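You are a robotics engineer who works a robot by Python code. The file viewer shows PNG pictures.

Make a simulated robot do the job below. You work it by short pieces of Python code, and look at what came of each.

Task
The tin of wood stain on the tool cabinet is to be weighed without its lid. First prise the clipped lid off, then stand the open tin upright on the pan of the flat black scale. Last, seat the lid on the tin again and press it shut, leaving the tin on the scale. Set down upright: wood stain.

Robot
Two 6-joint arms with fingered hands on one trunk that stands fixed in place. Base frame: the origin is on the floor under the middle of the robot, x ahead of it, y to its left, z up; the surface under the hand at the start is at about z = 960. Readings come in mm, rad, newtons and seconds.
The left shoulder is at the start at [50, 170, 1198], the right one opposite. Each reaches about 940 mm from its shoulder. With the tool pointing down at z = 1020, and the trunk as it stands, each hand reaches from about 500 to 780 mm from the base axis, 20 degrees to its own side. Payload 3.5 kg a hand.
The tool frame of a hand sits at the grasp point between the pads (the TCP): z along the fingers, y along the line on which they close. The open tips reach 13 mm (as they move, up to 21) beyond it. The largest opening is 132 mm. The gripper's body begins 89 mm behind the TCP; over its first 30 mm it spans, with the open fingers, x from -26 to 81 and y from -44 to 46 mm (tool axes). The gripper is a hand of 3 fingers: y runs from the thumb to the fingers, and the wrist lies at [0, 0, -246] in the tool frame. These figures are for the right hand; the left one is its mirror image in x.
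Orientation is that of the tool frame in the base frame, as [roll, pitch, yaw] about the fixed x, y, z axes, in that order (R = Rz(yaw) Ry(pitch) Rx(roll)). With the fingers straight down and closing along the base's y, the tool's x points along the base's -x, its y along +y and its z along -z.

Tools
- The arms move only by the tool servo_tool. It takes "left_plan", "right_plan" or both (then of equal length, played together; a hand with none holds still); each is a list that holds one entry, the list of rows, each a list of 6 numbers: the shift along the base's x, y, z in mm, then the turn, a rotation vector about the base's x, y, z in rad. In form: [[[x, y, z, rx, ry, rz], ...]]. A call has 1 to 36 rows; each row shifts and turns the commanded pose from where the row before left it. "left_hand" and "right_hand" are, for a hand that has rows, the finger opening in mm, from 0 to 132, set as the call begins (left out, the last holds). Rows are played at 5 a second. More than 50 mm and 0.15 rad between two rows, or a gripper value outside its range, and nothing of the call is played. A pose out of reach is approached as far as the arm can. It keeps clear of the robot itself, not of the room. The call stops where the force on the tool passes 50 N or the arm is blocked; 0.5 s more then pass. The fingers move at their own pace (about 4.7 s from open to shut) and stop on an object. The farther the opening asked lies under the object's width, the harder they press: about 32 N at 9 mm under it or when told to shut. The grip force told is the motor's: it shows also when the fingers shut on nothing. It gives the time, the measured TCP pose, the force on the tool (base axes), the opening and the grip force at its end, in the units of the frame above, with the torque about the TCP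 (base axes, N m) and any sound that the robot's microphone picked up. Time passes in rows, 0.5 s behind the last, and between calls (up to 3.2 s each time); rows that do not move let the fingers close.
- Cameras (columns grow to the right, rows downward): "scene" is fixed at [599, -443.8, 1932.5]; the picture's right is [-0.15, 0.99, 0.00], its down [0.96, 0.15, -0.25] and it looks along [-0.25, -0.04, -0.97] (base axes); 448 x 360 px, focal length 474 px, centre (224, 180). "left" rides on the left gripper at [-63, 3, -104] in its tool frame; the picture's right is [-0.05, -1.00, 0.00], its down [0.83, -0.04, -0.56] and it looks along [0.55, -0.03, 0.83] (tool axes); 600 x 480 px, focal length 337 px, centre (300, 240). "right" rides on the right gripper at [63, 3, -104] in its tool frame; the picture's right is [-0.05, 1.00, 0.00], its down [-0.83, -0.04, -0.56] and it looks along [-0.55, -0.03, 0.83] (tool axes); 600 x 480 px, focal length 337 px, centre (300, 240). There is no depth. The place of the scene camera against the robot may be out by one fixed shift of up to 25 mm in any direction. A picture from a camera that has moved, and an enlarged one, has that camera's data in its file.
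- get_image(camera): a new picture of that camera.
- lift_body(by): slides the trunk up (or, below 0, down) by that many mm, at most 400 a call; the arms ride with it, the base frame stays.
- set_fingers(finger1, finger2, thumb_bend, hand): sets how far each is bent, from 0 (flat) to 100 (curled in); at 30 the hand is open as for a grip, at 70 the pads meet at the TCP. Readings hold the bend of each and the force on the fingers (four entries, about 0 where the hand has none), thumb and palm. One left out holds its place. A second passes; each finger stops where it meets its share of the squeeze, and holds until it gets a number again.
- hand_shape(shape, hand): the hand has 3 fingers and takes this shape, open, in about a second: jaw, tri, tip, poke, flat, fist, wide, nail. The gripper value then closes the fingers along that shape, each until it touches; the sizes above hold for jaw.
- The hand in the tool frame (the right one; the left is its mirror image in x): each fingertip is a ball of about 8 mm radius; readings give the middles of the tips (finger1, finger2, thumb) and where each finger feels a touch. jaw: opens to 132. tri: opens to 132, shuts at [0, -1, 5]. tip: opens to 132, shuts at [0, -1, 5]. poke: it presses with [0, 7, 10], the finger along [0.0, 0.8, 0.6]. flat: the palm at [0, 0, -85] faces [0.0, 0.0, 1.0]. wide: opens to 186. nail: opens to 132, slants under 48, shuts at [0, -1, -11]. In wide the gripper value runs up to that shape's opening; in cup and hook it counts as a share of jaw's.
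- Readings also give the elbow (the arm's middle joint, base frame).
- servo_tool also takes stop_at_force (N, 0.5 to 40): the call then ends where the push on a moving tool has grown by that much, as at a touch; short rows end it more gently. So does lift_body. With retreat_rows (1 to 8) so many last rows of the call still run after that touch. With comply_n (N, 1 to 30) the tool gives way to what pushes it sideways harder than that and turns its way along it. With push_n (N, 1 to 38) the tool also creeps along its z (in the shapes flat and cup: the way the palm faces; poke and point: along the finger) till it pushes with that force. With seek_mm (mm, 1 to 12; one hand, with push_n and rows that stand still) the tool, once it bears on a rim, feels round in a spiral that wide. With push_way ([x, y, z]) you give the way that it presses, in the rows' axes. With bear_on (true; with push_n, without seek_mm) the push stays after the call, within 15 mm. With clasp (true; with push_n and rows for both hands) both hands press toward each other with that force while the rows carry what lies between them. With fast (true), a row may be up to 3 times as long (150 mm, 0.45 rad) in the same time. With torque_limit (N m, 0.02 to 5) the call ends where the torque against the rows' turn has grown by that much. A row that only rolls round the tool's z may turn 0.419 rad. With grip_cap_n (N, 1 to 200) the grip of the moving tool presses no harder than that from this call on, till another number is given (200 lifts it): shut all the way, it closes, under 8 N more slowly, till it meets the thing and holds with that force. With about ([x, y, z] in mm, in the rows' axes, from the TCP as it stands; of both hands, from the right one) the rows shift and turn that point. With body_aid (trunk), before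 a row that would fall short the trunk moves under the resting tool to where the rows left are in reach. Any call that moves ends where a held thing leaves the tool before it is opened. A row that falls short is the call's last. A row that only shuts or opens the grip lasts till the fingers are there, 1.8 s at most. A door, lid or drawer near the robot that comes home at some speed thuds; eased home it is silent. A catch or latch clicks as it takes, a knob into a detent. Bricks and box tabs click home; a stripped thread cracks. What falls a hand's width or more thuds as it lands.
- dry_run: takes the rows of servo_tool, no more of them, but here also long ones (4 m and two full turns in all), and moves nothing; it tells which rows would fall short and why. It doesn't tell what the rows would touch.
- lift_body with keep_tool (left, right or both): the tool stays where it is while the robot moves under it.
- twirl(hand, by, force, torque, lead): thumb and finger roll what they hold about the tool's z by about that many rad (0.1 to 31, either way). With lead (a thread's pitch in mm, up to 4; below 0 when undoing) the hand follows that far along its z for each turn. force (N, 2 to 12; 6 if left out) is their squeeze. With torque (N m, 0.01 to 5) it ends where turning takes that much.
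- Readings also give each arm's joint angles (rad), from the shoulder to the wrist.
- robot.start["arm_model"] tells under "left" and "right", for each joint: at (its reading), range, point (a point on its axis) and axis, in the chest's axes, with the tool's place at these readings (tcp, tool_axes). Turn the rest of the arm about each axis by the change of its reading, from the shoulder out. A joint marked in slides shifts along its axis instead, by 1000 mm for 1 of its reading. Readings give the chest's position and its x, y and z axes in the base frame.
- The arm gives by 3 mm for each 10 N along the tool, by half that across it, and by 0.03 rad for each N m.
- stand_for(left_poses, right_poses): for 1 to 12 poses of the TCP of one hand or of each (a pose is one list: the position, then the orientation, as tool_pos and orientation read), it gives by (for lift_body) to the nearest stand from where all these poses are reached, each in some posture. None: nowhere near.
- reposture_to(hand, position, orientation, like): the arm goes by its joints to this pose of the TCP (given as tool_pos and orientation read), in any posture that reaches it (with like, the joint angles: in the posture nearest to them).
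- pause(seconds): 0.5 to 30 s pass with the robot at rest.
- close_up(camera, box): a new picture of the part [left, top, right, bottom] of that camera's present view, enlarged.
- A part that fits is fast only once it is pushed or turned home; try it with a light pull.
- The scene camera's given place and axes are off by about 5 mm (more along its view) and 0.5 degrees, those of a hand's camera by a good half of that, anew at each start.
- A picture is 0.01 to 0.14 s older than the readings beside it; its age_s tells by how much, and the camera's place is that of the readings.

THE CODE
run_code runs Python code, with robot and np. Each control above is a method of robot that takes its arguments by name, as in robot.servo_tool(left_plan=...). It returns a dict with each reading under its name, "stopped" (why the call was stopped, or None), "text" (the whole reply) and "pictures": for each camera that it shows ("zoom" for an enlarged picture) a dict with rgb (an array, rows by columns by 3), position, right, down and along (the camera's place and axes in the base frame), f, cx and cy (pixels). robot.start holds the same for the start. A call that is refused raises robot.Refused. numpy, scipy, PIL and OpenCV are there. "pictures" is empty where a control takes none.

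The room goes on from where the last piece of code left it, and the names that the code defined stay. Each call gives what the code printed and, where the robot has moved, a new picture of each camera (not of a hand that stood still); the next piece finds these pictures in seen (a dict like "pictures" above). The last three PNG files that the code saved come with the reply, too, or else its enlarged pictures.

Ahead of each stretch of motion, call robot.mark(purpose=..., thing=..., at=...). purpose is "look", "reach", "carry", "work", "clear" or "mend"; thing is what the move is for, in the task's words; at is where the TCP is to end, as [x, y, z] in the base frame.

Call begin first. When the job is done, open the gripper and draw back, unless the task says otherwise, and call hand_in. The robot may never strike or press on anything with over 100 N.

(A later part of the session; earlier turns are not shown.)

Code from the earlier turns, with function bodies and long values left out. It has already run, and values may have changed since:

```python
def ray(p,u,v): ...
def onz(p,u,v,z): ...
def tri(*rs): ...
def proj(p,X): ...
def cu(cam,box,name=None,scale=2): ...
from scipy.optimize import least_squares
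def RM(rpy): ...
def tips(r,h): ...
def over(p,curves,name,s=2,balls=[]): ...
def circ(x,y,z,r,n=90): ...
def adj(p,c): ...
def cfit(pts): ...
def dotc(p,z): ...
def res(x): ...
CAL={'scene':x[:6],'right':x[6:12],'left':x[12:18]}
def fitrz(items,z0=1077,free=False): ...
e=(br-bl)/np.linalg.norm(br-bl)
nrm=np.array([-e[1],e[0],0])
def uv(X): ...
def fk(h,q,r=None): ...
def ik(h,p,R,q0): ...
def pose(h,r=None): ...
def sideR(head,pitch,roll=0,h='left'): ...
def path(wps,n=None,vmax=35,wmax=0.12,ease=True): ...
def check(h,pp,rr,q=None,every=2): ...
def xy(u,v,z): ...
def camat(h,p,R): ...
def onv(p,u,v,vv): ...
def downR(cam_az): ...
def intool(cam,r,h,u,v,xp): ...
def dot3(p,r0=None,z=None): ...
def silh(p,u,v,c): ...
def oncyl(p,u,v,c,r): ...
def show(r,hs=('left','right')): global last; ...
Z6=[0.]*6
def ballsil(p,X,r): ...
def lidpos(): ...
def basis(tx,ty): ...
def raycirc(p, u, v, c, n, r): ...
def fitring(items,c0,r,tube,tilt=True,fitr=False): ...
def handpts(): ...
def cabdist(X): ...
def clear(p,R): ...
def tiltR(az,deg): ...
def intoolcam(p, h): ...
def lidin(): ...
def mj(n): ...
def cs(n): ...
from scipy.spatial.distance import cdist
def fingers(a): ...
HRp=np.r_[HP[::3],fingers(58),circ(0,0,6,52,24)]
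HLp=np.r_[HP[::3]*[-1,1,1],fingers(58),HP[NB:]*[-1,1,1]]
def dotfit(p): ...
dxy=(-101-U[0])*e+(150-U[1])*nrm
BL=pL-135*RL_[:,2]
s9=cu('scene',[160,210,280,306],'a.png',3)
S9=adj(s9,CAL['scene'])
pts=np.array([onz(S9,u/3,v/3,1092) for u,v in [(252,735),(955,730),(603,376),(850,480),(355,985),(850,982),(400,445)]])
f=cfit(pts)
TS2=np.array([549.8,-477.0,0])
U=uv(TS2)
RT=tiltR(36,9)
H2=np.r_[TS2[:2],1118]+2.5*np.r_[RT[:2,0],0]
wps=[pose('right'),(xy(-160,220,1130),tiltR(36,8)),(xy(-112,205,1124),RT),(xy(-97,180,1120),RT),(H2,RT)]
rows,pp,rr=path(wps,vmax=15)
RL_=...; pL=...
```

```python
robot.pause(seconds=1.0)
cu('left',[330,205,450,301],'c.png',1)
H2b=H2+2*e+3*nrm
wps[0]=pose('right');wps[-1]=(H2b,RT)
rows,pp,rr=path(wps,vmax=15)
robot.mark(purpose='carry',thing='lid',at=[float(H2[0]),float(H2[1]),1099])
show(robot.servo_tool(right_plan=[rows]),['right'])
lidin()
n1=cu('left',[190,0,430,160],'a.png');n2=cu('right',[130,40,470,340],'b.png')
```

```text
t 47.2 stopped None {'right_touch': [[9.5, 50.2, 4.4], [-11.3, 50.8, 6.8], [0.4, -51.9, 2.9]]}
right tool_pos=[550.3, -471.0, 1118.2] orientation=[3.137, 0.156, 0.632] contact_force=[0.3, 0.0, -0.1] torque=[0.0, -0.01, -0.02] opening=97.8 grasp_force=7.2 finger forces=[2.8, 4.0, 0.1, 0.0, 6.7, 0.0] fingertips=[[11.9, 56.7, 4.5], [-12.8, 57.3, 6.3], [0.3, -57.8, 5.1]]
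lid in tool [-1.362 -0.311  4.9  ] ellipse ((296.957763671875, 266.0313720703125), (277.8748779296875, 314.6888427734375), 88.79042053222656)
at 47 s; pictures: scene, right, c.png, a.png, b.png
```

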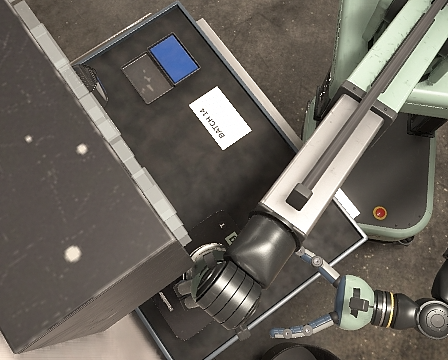

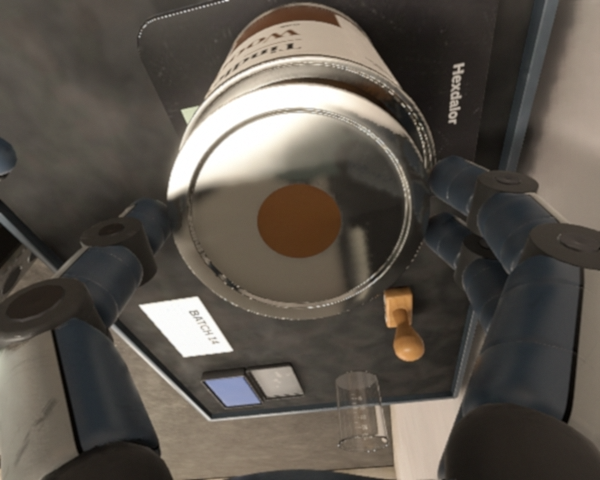

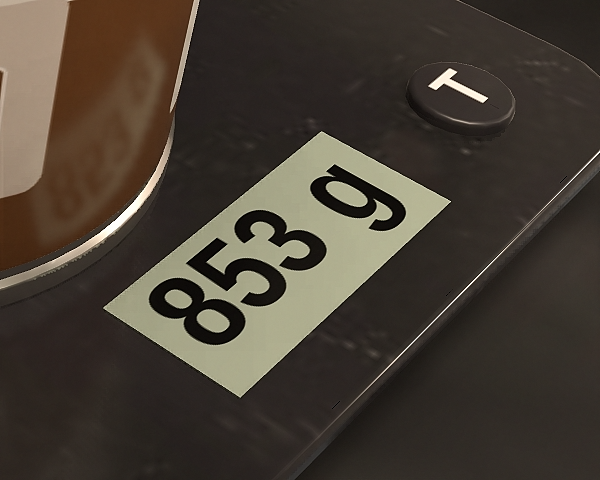

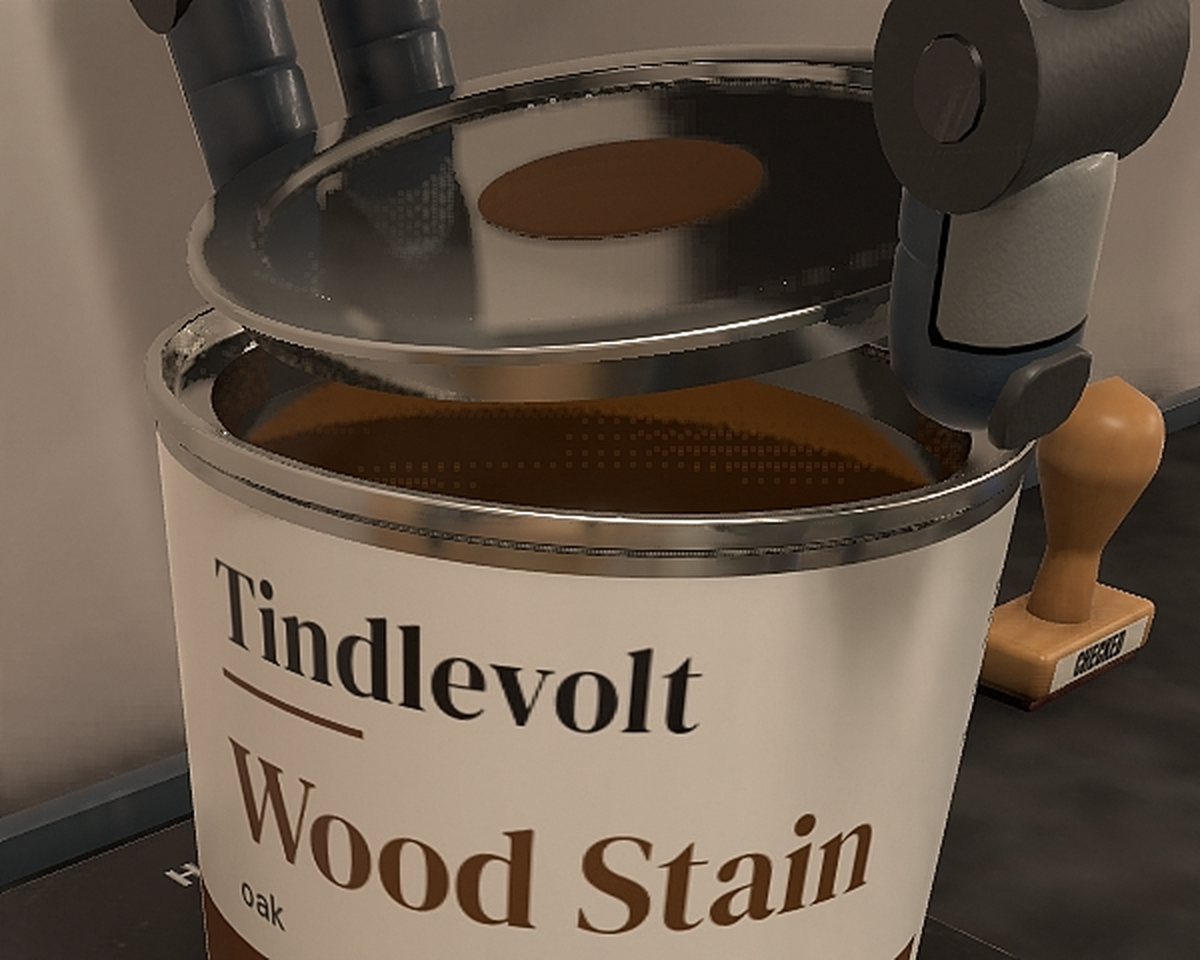

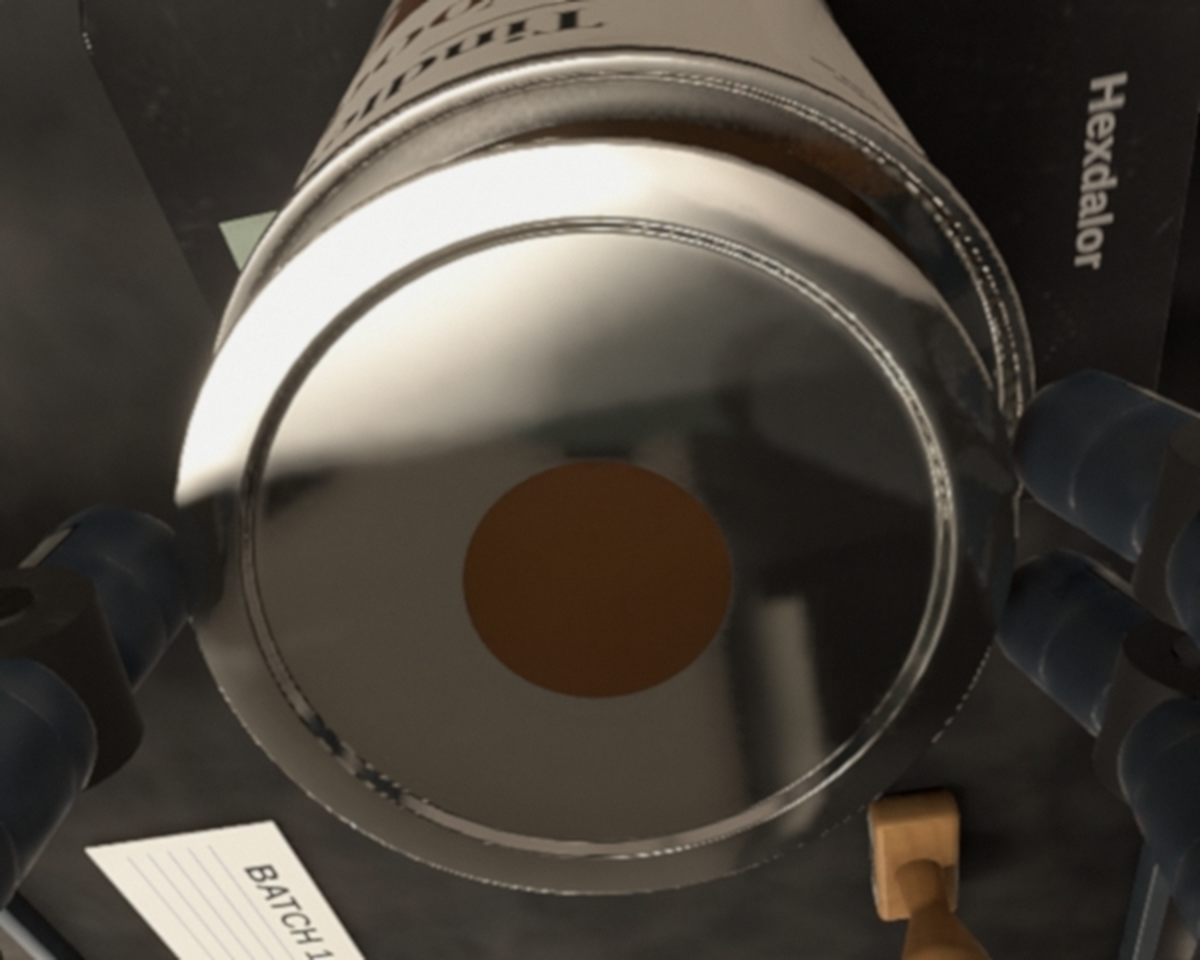

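```python
N1=adj(n1,CAL['left']);N2=adj(n2,CAL['right'])
lidL=[(N1,2,[(188,262),(215,192),(455,86),(720,47),(870,48),(230,322),(480,366),(700,347),(880,293)])]
lidR=[(N2,2,[(175,495),(215,352),(300,238),(450,162),(600,140),(780,180),(930,297),(1016,540),(950,722),(780,858),(600,894),(420,860),(260,742)])]
rimL=[(N1,2,[(143,378),(165,332),(210,305),(1037,440)])]
rimR=[(N2,2,[(222,325),(277,213),(400,108),(520,62),(650,50),(800,78),(930,165),(1005,270),(1033,380),(1022,500)])]
a1=fitring(lidL,[549,-473,1115],49.5,1.0);a2=fitring(lidR,[549,-473,1115],49.5,1.0)
b2=fitring(rimR,[549,-477,1091],54,1.0,False)
print('lid L',a1);print('lid R',a2);print('rim R',b2)
PL3=adj(seen['left'],CAL['left']) if 'left' in seen else None
hl=[(N1,2,[(300,469),(500,511),(690,522),(850,512),(1000,472)])]
def f(w):
    c=np.array([549,-477,1091.])+w-10;n=np.array([0,0,1.])
    return [raycirc(p,u/s,v/s,c,n,53)-1 for p,s,pts in rimL for u,v in pts]+[raycirc(p,u/s,v/s,c+[0,0,0.75],n,53.6) for p,s,pts in hl for u,v in pts]
s=least_squares(f,np.zeros(3)+10,diff_step=5e-3,jac='3-point');b1=np.array([549,-477,1091.])+s.x-10;print('rim L',b1,np.abs(s.fun).max())
print('rim-lid L',b1-a1[0][:3],' R',b2[0][:3]-a2[0][:3])
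print('dot',dot3(N2,16.05,1110))
```

```text
lid L (array([ 546.792, -481.771, 1114.318,   -0.172,   -0.112,   49.5  ]), np.float64(0.3459789889120255))
lid R (array([ 547.098, -474.023, 1112.157,   -0.146,   -0.136,   49.5  ]), np.float64(0.3753707227404177))
rim R (array([ 549.015, -477.721, 1091.325,    0.   ,    0.   ,   54.   ]), np.float64(0.38634430657109786))
rim L [ 547.101 -479.755 1094.057] 0.3087969725121388
rim-lid L [  0.309   2.016 -20.262]  R [  1.918  -3.698 -20.832]
dot (array([ 552.069, -471.611, 1118.647]), np.float64(0.8144072106028915))
at 47 s; pictures: none, as the robot has not moved
```

```python
def joint(lidL,lidR,rimL,hl,rimR,d0):
    def f(w):
        q=w-10;cl=np.array([547,-479.7,1094.])+q[:3];cr=np.array([549,-477.7,1091.3])+q[3:6];dd=np.array(d0)+q[6:9];n=basis(*(q[9:11]/50))[2];Z=np.array([0,0,1.])
        g=lambda it,c,n,r,t:[raycirc(p,u/s,v/s,c,n,r-t)-t for p,s,pts in it for u,v in pts]
        return g(lidL,cl+dd,n,49.5,1)+g(lidR,cr+dd,n,49.5,1)+g(rimL,cl,Z,54,1)+g(hl,cl+[0,0,.75],Z,53.6,0)+g(rimR,cr,Z,54,1)
    s=least_squares(f,np.zeros(11)+10,diff_step=5e-3,jac='3-point');q=s.x-10
    print('rimL',q[:3],'rimR',q[3:6],'lid-rim',np.array(d0)+q[6:9],'tilt',q[9:]/50,'res',np.abs(s.fun).max());return np.array(d0)+q[6:9]
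dd=joint(lidL,lidR,rimL,hl,rimR,[-1,3,21])
```

```text
rimL [ 0.221 -0.148  0.019] rimR [-0.064 -0.081 -0.352] lid-rim [-1.335  3.277 21.383] tilt [-0.166 -0.103] res 0.7091904380191806
at 47 s; pictures: none, as the robot has not moved
```

```python
rows=[[0.8,-1.6,-2,0,0,0],[0.7,-1.5,-2.5,0,0,0],[0,0,-2,0,0,0]]+[[0,0,-1.15,0,0,0]]*9
show(robot.servo_tool(right_plan=[rows],stop_at_force=8),['right'])
n1=cu('left',[190,0,430,160],'a.png');n2=cu('right',[130,40,470,340],'b.png');cu('left',[330,205,450,301],'c.png',1)
```

```text
t 50.0 stopped None {'right_touch': [[10.6, 50.1, 6.2], [-11.2, 51.5, 5.3], [0.2, -51.9, 5.2]]}
right tool_pos=[553.2, -474.4, 1101.6] orientation=[3.137, 0.153, 0.633] contact_force=[0.3, -0.9, 2.7] torque=[0.03, 0.0, 0.0] opening=96.6 grasp_force=7.0 finger forces=[2.9, 4.1, 0.1, 0.0, 6.9, 0.0] fingertips=[[11.9, 56.7, 4.5], [-12.8, 57.3, 6.3], [0.0, -58.4, 3.3]]
at 50 s; pictures: scene, right, a.png, b.png, c.png
```

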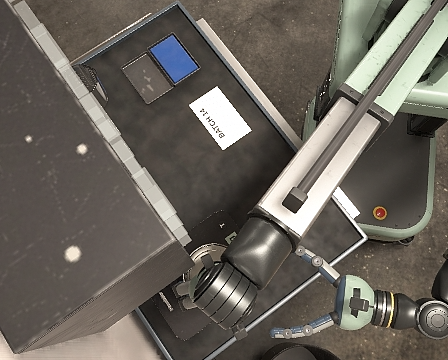

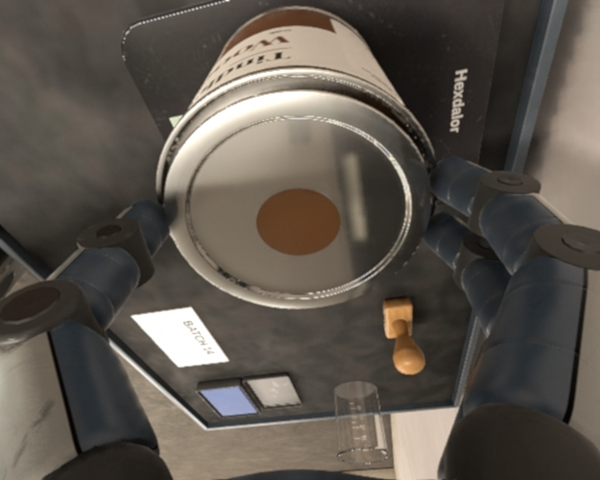

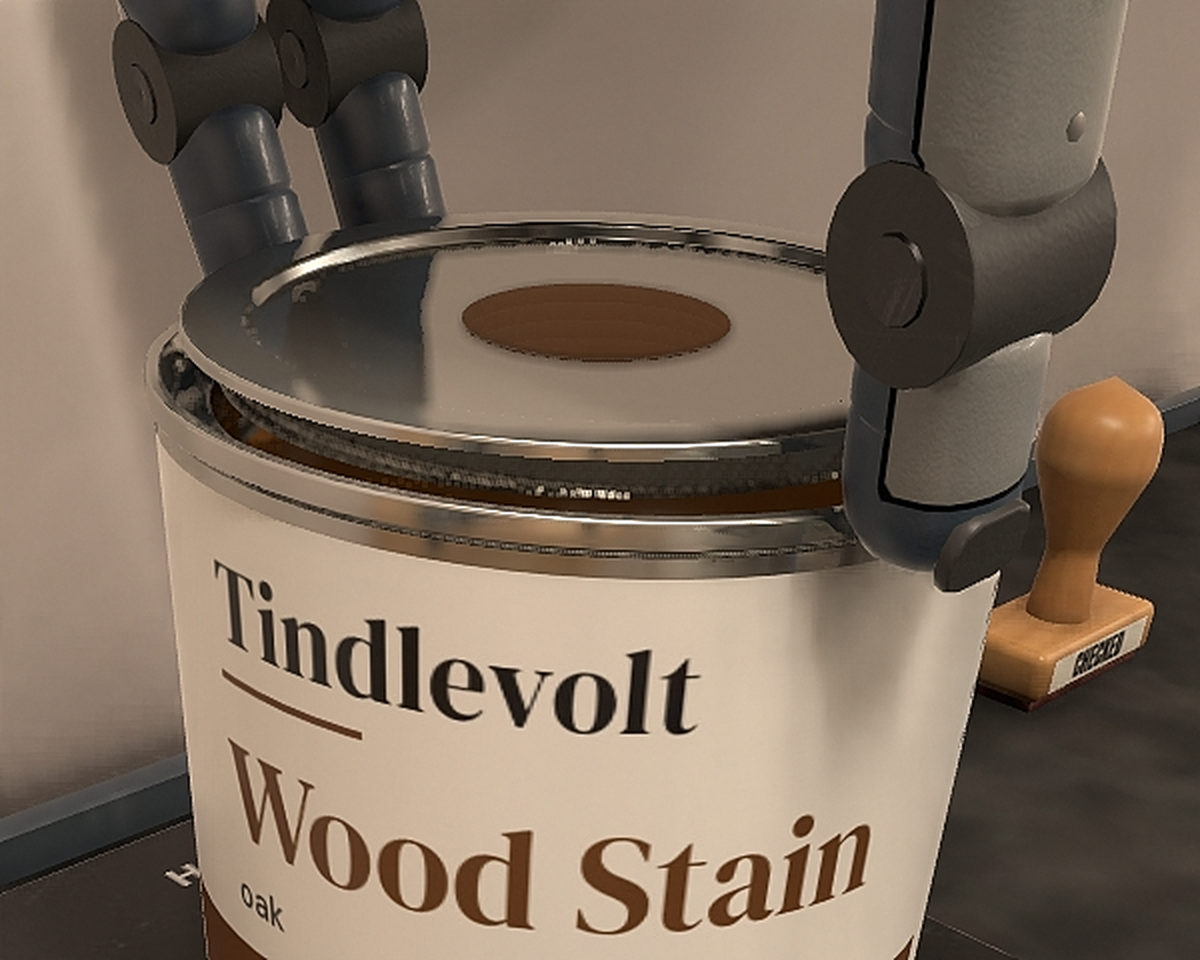

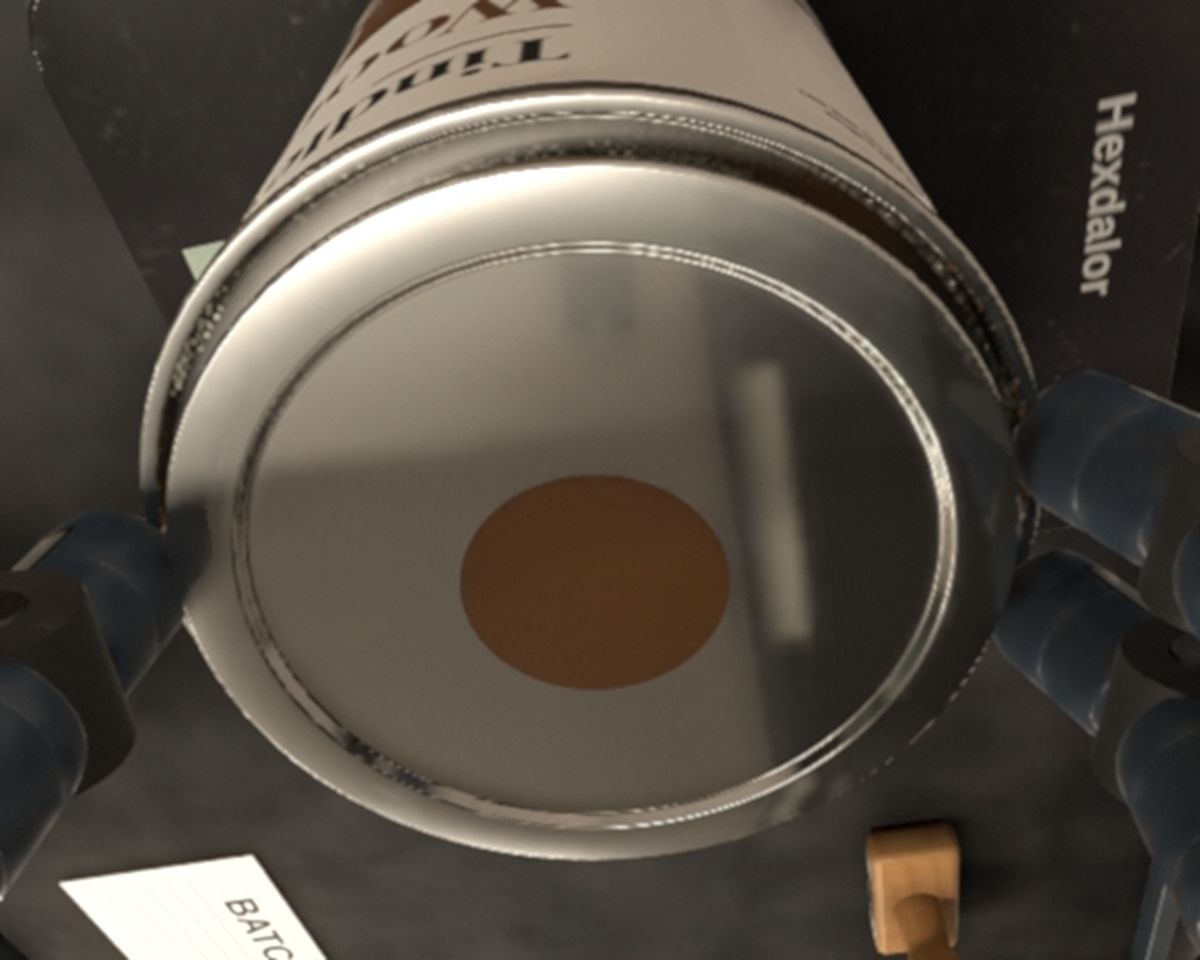

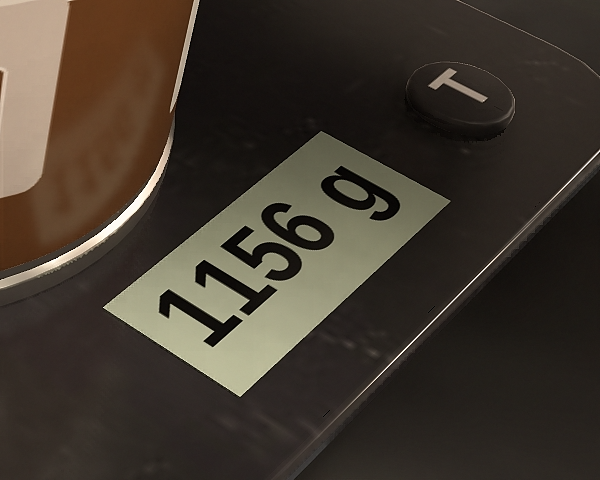

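```python
N1=adj(n1,CAL['left']);N2=adj(n2,CAL['right'])
lidL=[(N1,2,[(178,330),(205,277),(305,235),(445,214),(600,212),(830,247),(215,385),(400,442),(620,461),(840,455)])]
lidR=[(N2,2,[(166,495),(220,342),(400,202),(600,160),(780,196),(930,292),(1018,540),(940,715),(800,812),(600,861),(400,823),(260,728),(187,620)])]
rimL=[(N1,2,[(143,378),(165,332),(1037,440)])];hl=[(N1,2,hl[0][2])]
rimR=[(N2,2,[(140,470),(160,350),(225,241),(400,127),(600,87),(800,125),(938,218),(1010,325),(1040,510),(1030,558)])]
dd=joint(lidL,lidR,rimL,hl,rimR,[0,0,6])
print(tri(ray(N1,596/2,321/2),ray(N2,595/2,584/2)))
```

```text
rimL [0.157 0.323 0.186] rimR [ 0.927 -0.51   0.799] lid-rim [-0.036 -0.076  6.513] tilt [-0.022 -0.022] res 0.5711683707530417
(array([ 549.114, -477.889, 1099.239]), [np.float64(2.281953355980037), np.float64(2.2819533559799674)])
at 50 s; pictures: none, as the robot has not moved
```

```python
robot.mark(purpose='work',thing='lid',at=[553.2,-474.4,1097.5])
show(robot.servo_tool(right_plan=[[[0,0,-0.9,0,0,0]]*5],stop_at_force=10),['right'])
n1=cu('left',[190,0,430,160],'a.png');n2=cu('right',[130,40,470,340],'b.png');cu('left',[330,205,450,301],'c.png',1)
```

```text
t 51.1 stopped None {'right_touch': [[10.2, 50.4, 4.9], [-10.6, 51.0, 6.3], [-0.3, -52.8, 4.9]]}
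right tool_pos=[552.1, -475.0, 1099.8] orientation=[3.14, 0.153, 0.632] contact_force=[0.0, 1.1, 8.2] torque=[0.05, 0.07, -0.02] opening=96.5 grasp_force=6.9 finger forces=[2.5, 4.2, 0.0, 0.0, 7.8, 0.0] fingertips=[[11.9, 56.7, 4.5], [-11.7, 56.7, 6.3], [0.0, -58.4, 3.3]]
at 51 s; pictures: scene, a.png, b.png, c.png
```

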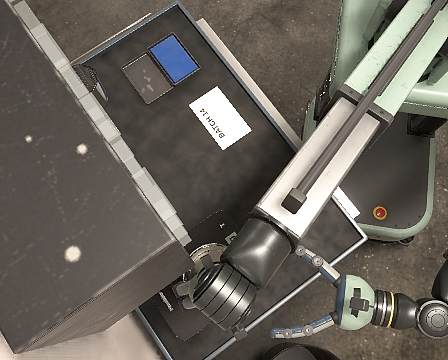

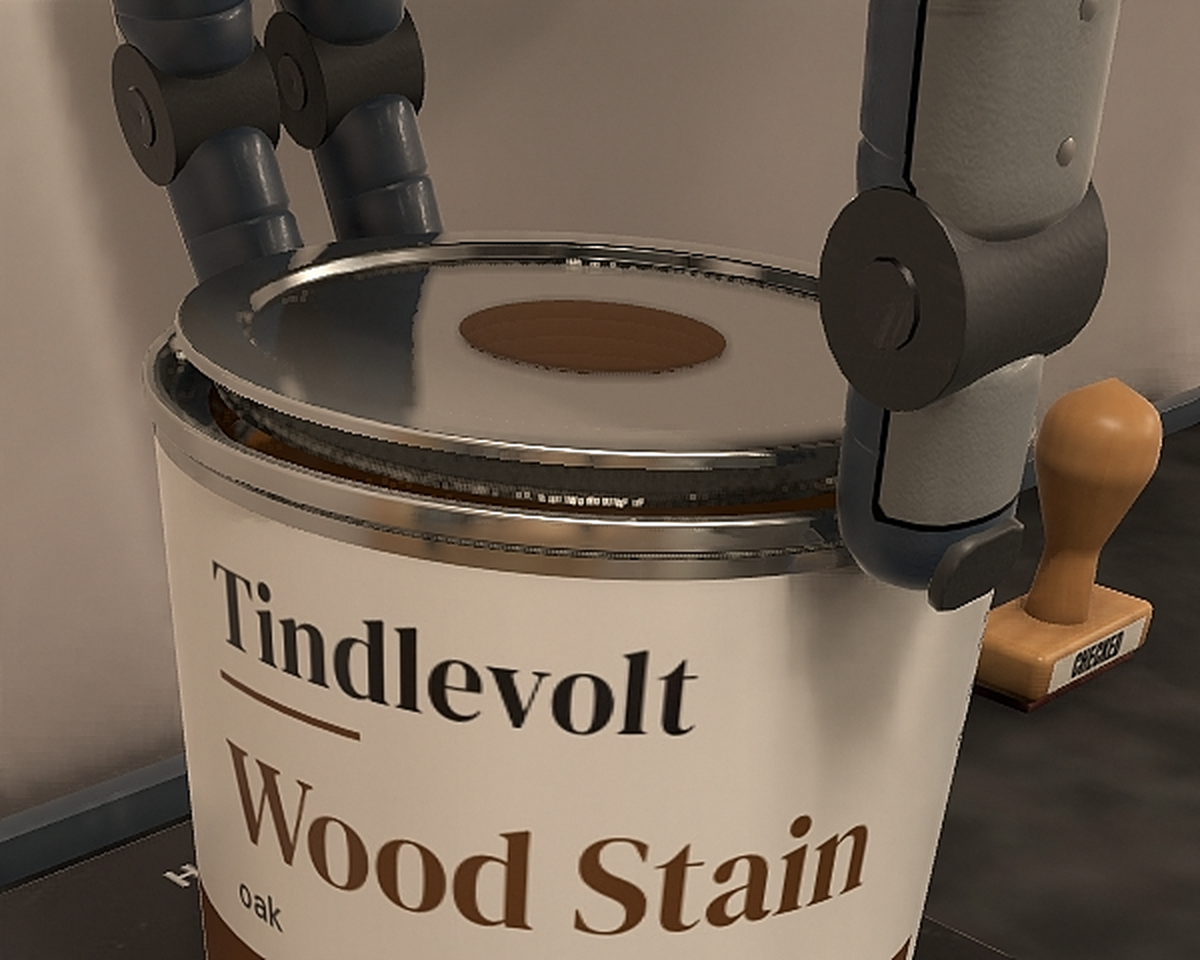

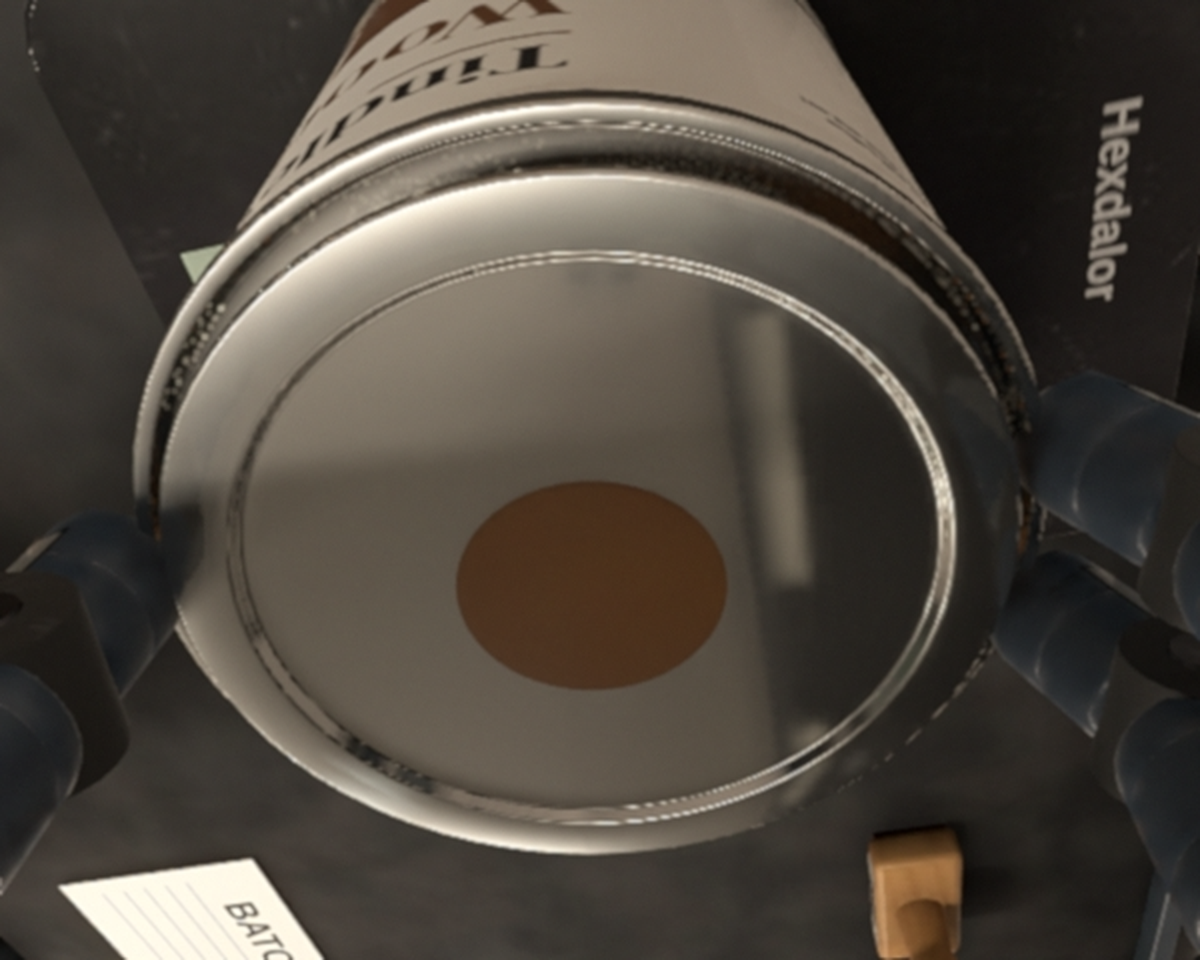

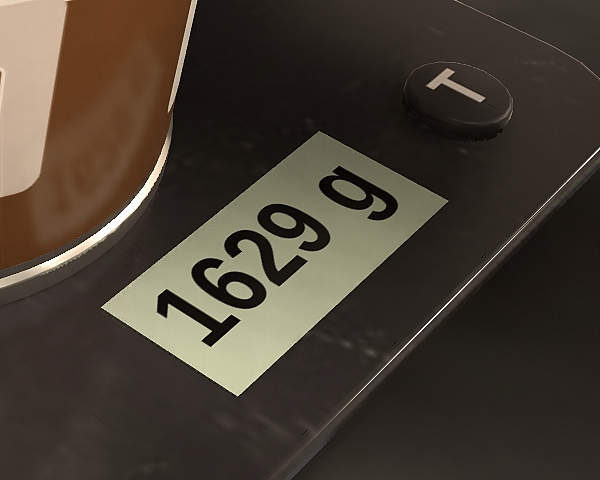

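```python
robot.mark(purpose='work',thing='lid',at=[551.5,-475.5,1110])
rows=[[0,0,dz,0,0,0] for dz in (1.5,0.8,2.5,6.5,7,4.2)]
show(robot.servo_tool(right_plan=[rows],right_hand=110,grip_cap_n=200),['right'])
n1=cu('left',[190,0,430,160],'a.png');n2=cu('right',[130,20,470,320],'b.png');cu('left',[330,205,450,301],'c.png',1)
```

```text
t 52.8 stopped None {}
right tool_pos=[553.0, -475.5, 1118.5] orientation=[3.139, 0.153, 0.632] contact_force=[-0.2, 0.7, 0.2] torque=[-0.01, -0.02, 0.0] opening=110.4 grasp_force=0.0 finger forces=[0.0, 0.1, 0.0, 0.0, 0.0, 0.1] fingertips=[[11.9, 62.6, 4.5], [-12.1, 62.9, 4.8], [-0.4, -64.9, 4.3]]
at 53 s; pictures: scene, right, a.png, b.png, c.png
```

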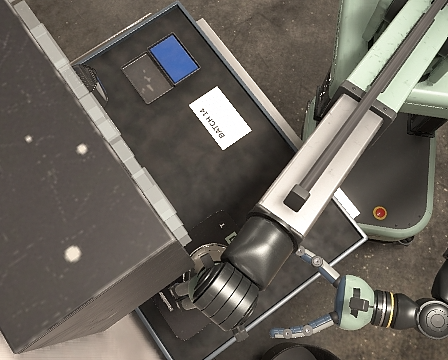

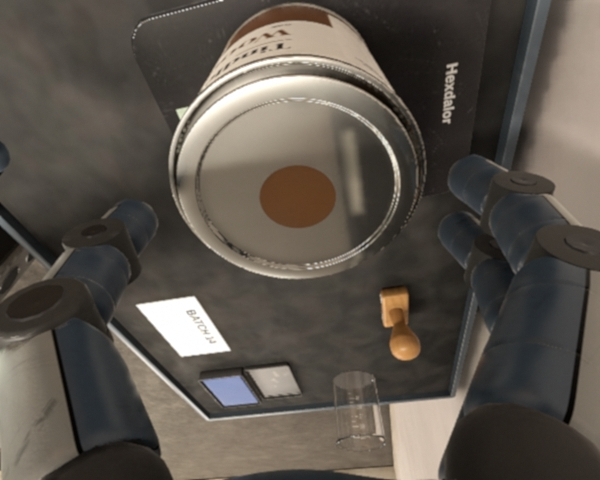

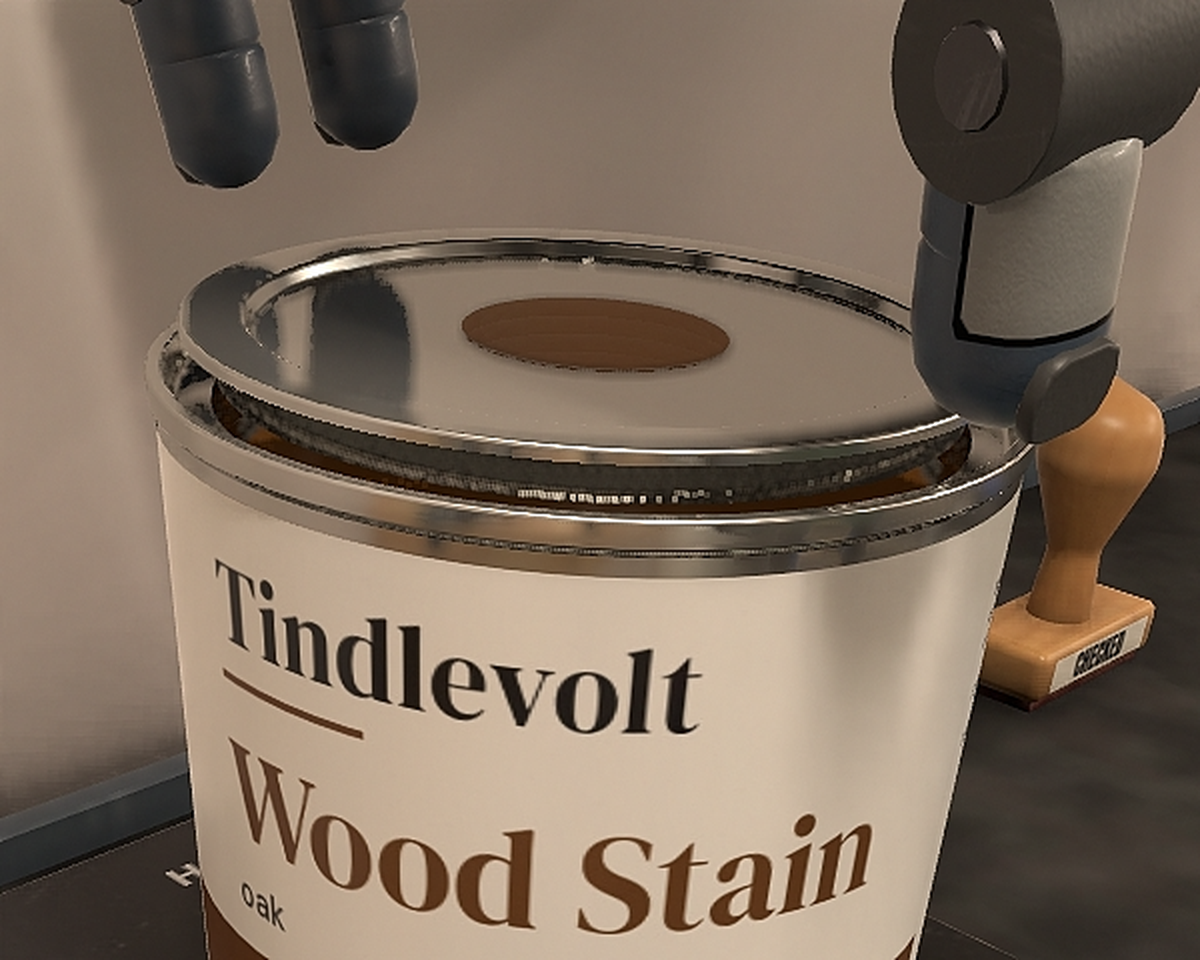

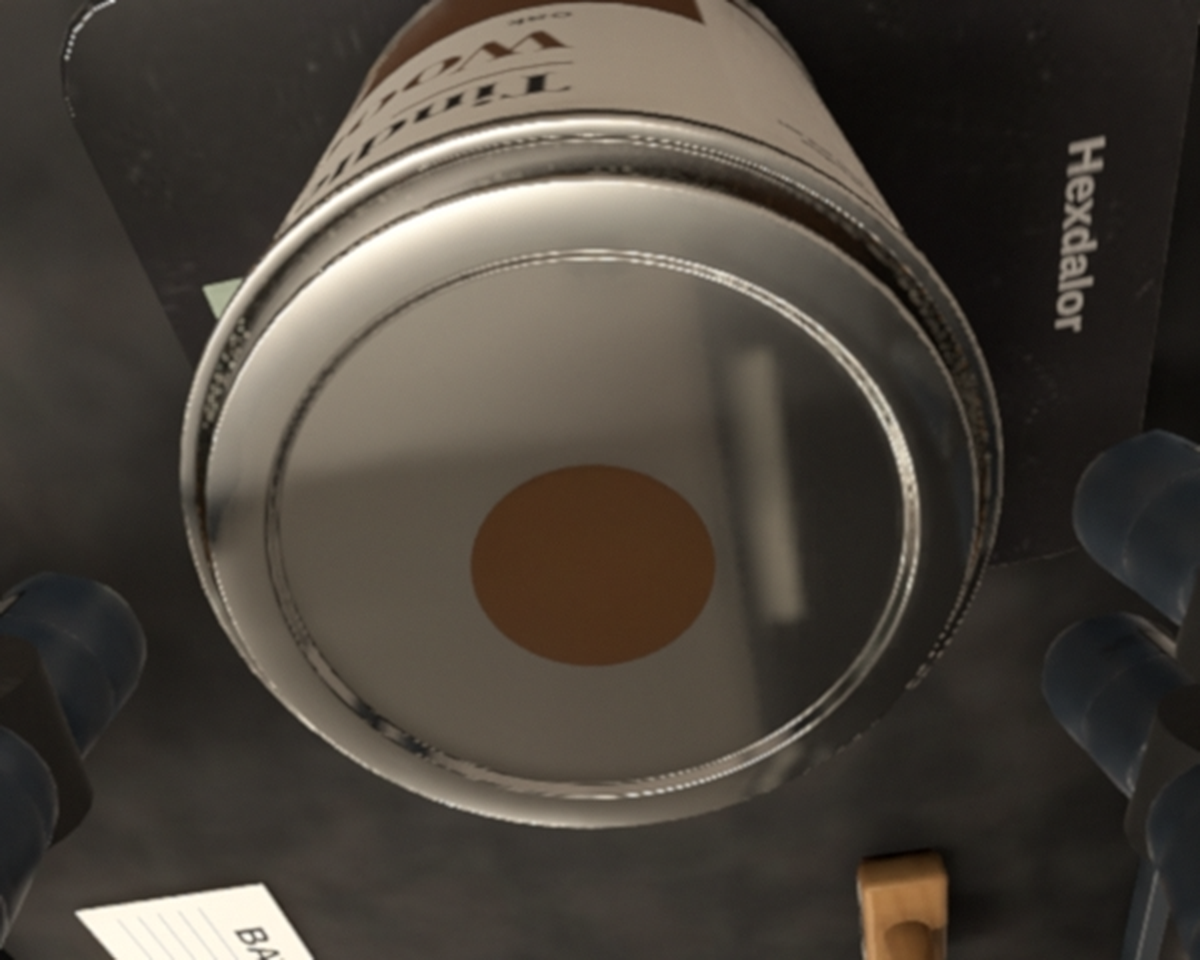

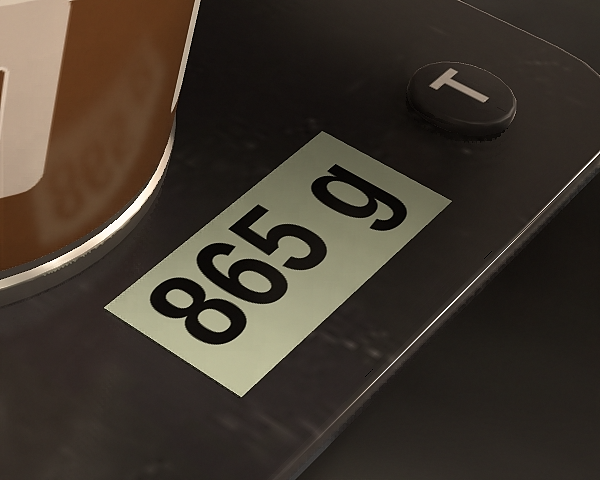

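```python
rows=[[-0.25,-0.15,0,0,0,0]]*5+[[0,0,-1.5,0,0,0]]*3+[[0,0,-1.0,0,0,0]]*13
show(robot.servo_tool(right_plan=[rows],right_hand=72,stop_at_force=21),['right'])
n1b=cu('left',[190,0,430,160],'a.png');n2b=cu('right',[130,20,470,320],'b.png');cu('left',[330,205,450,301],'c.png',1)
```

```text
t 58.4 stopped stopped in row 21 (right hand): the force on the tool changed by as much as was asked; the commanded pose now lies on the row's line, as far along as the tool got {'right_touch': [[15.4, 45.2, 14.8], None, None], 'heard': 'snap', 'stopped in row 21 (right hand)': "the force on the tool changed by as much as was asked; the commanded pose now lies on the row's line, as far along as the tool got"}
right tool_pos=[551.2, -474.7, 1116.3] orientation=[3.128, 0.146, 0.628] contact_force=[-1.1, -0.5, 5.1] torque=[-0.13, -0.2, -0.03] opening=72.6 grasp_force=0.0 finger forces=[5.0, 0.0, 0.0, 0.0, 0.1, 0.0] fingertips=[[11.5, 44.1, 6.5], [-11.7, 44.4, 4.6], [-0.1, -44.7, 5.5]]
at 58 s; pictures: scene, right, a.png, b.png, c.png
```

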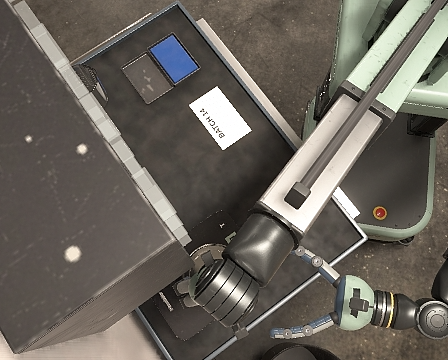

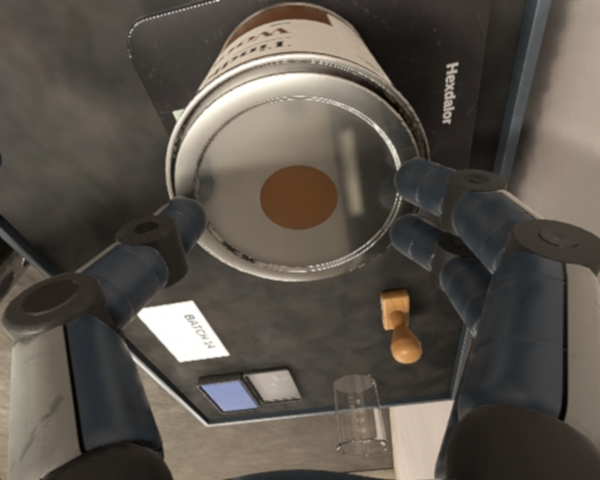

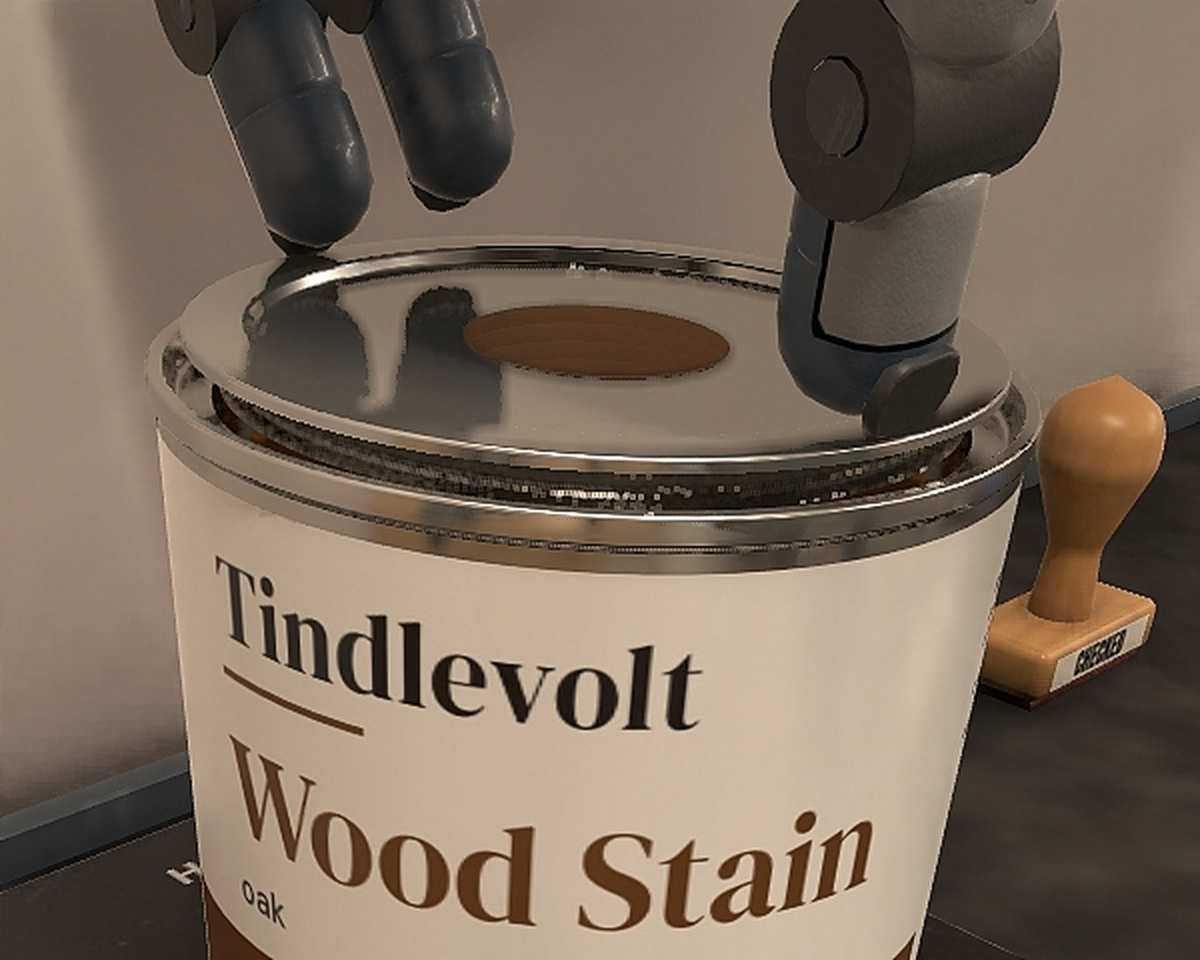

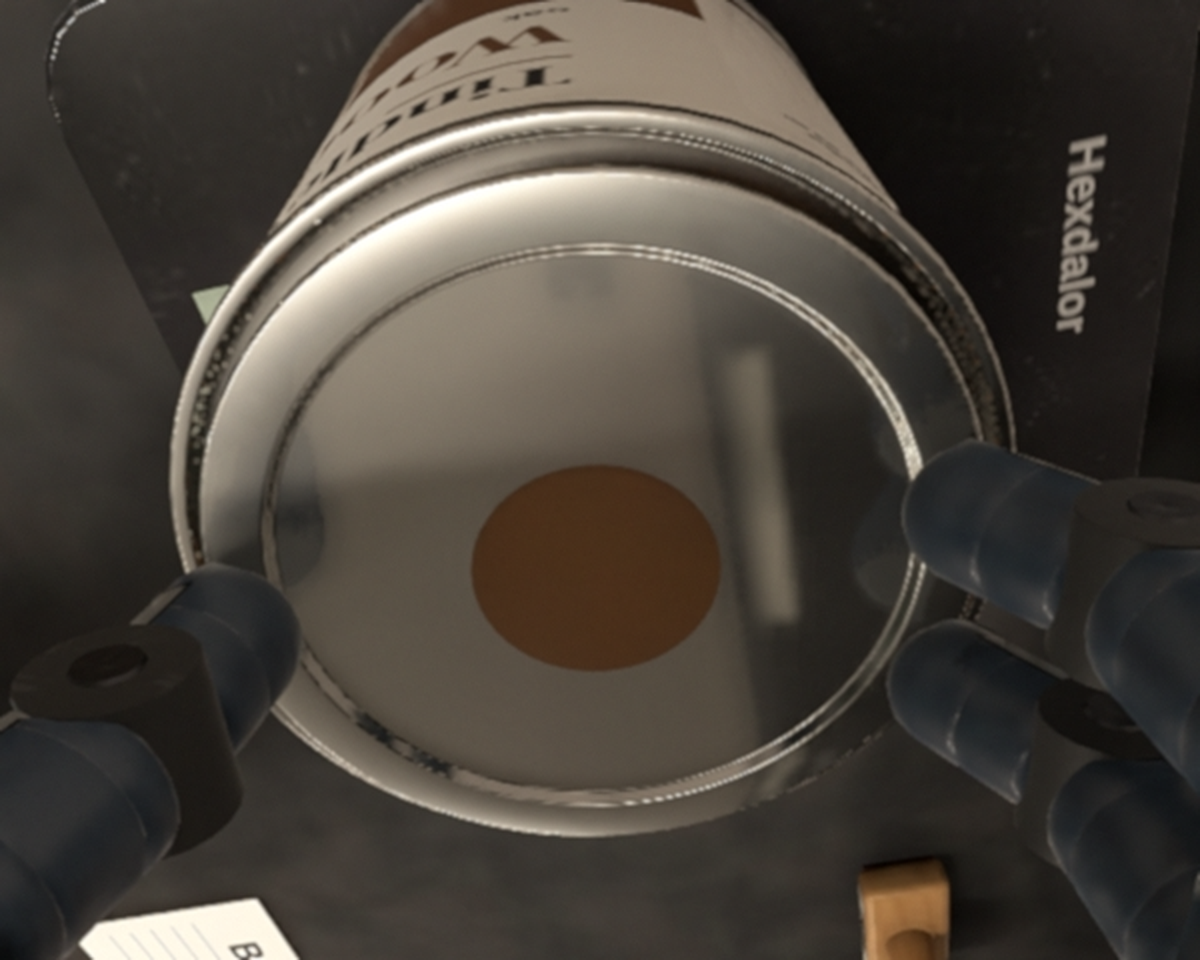

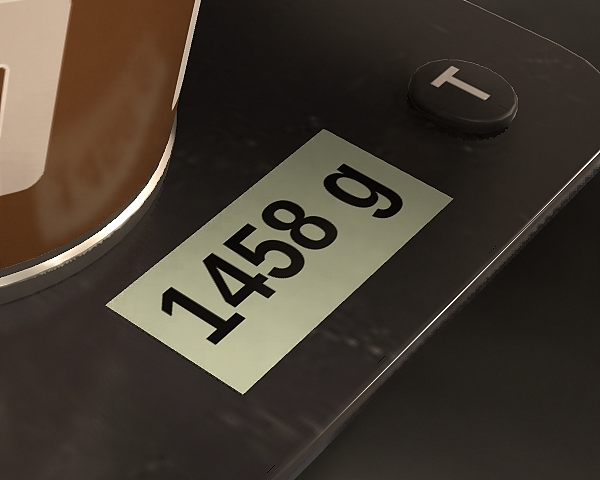

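```python
robot.mark(purpose='work',thing='lid',at=[551.2,-476,1103])
rows=[[0,0,3,0,0,0],[0,0,1.5,0,0,0]]+[[0,-0.15,0,0,0,0]]*4+[[0,0,dz,0,0,0] for dz in (-3,-5.5,-5,-2.8)]
show(robot.servo_tool(right_plan=[rows],right_hand=110),['right'])
n1b=cu('left',[190,0,430,160],'a.png');n2b=cu('right',[130,40,470,340],'b.png')
```

```text
t 60.8 stopped None {}
right tool_pos=[551.1, -475.2, 1100.9] orientation=[-3.141, 0.157, 0.63] contact_force=[0.4, 0.1, 0.3] torque=[0.01, 0.01, -0.01] opening=111.3 grasp_force=0.0 finger forces=[0.0, 0.1, 0.0, 0.0, 0.1, 0.0] fingertips=[[11.9, 63.2, 6.1], [-12.5, 62.1, 5.0], [-0.1, -63.1, 5.0]]
at 61 s; pictures: scene, right, a.png, b.png
```

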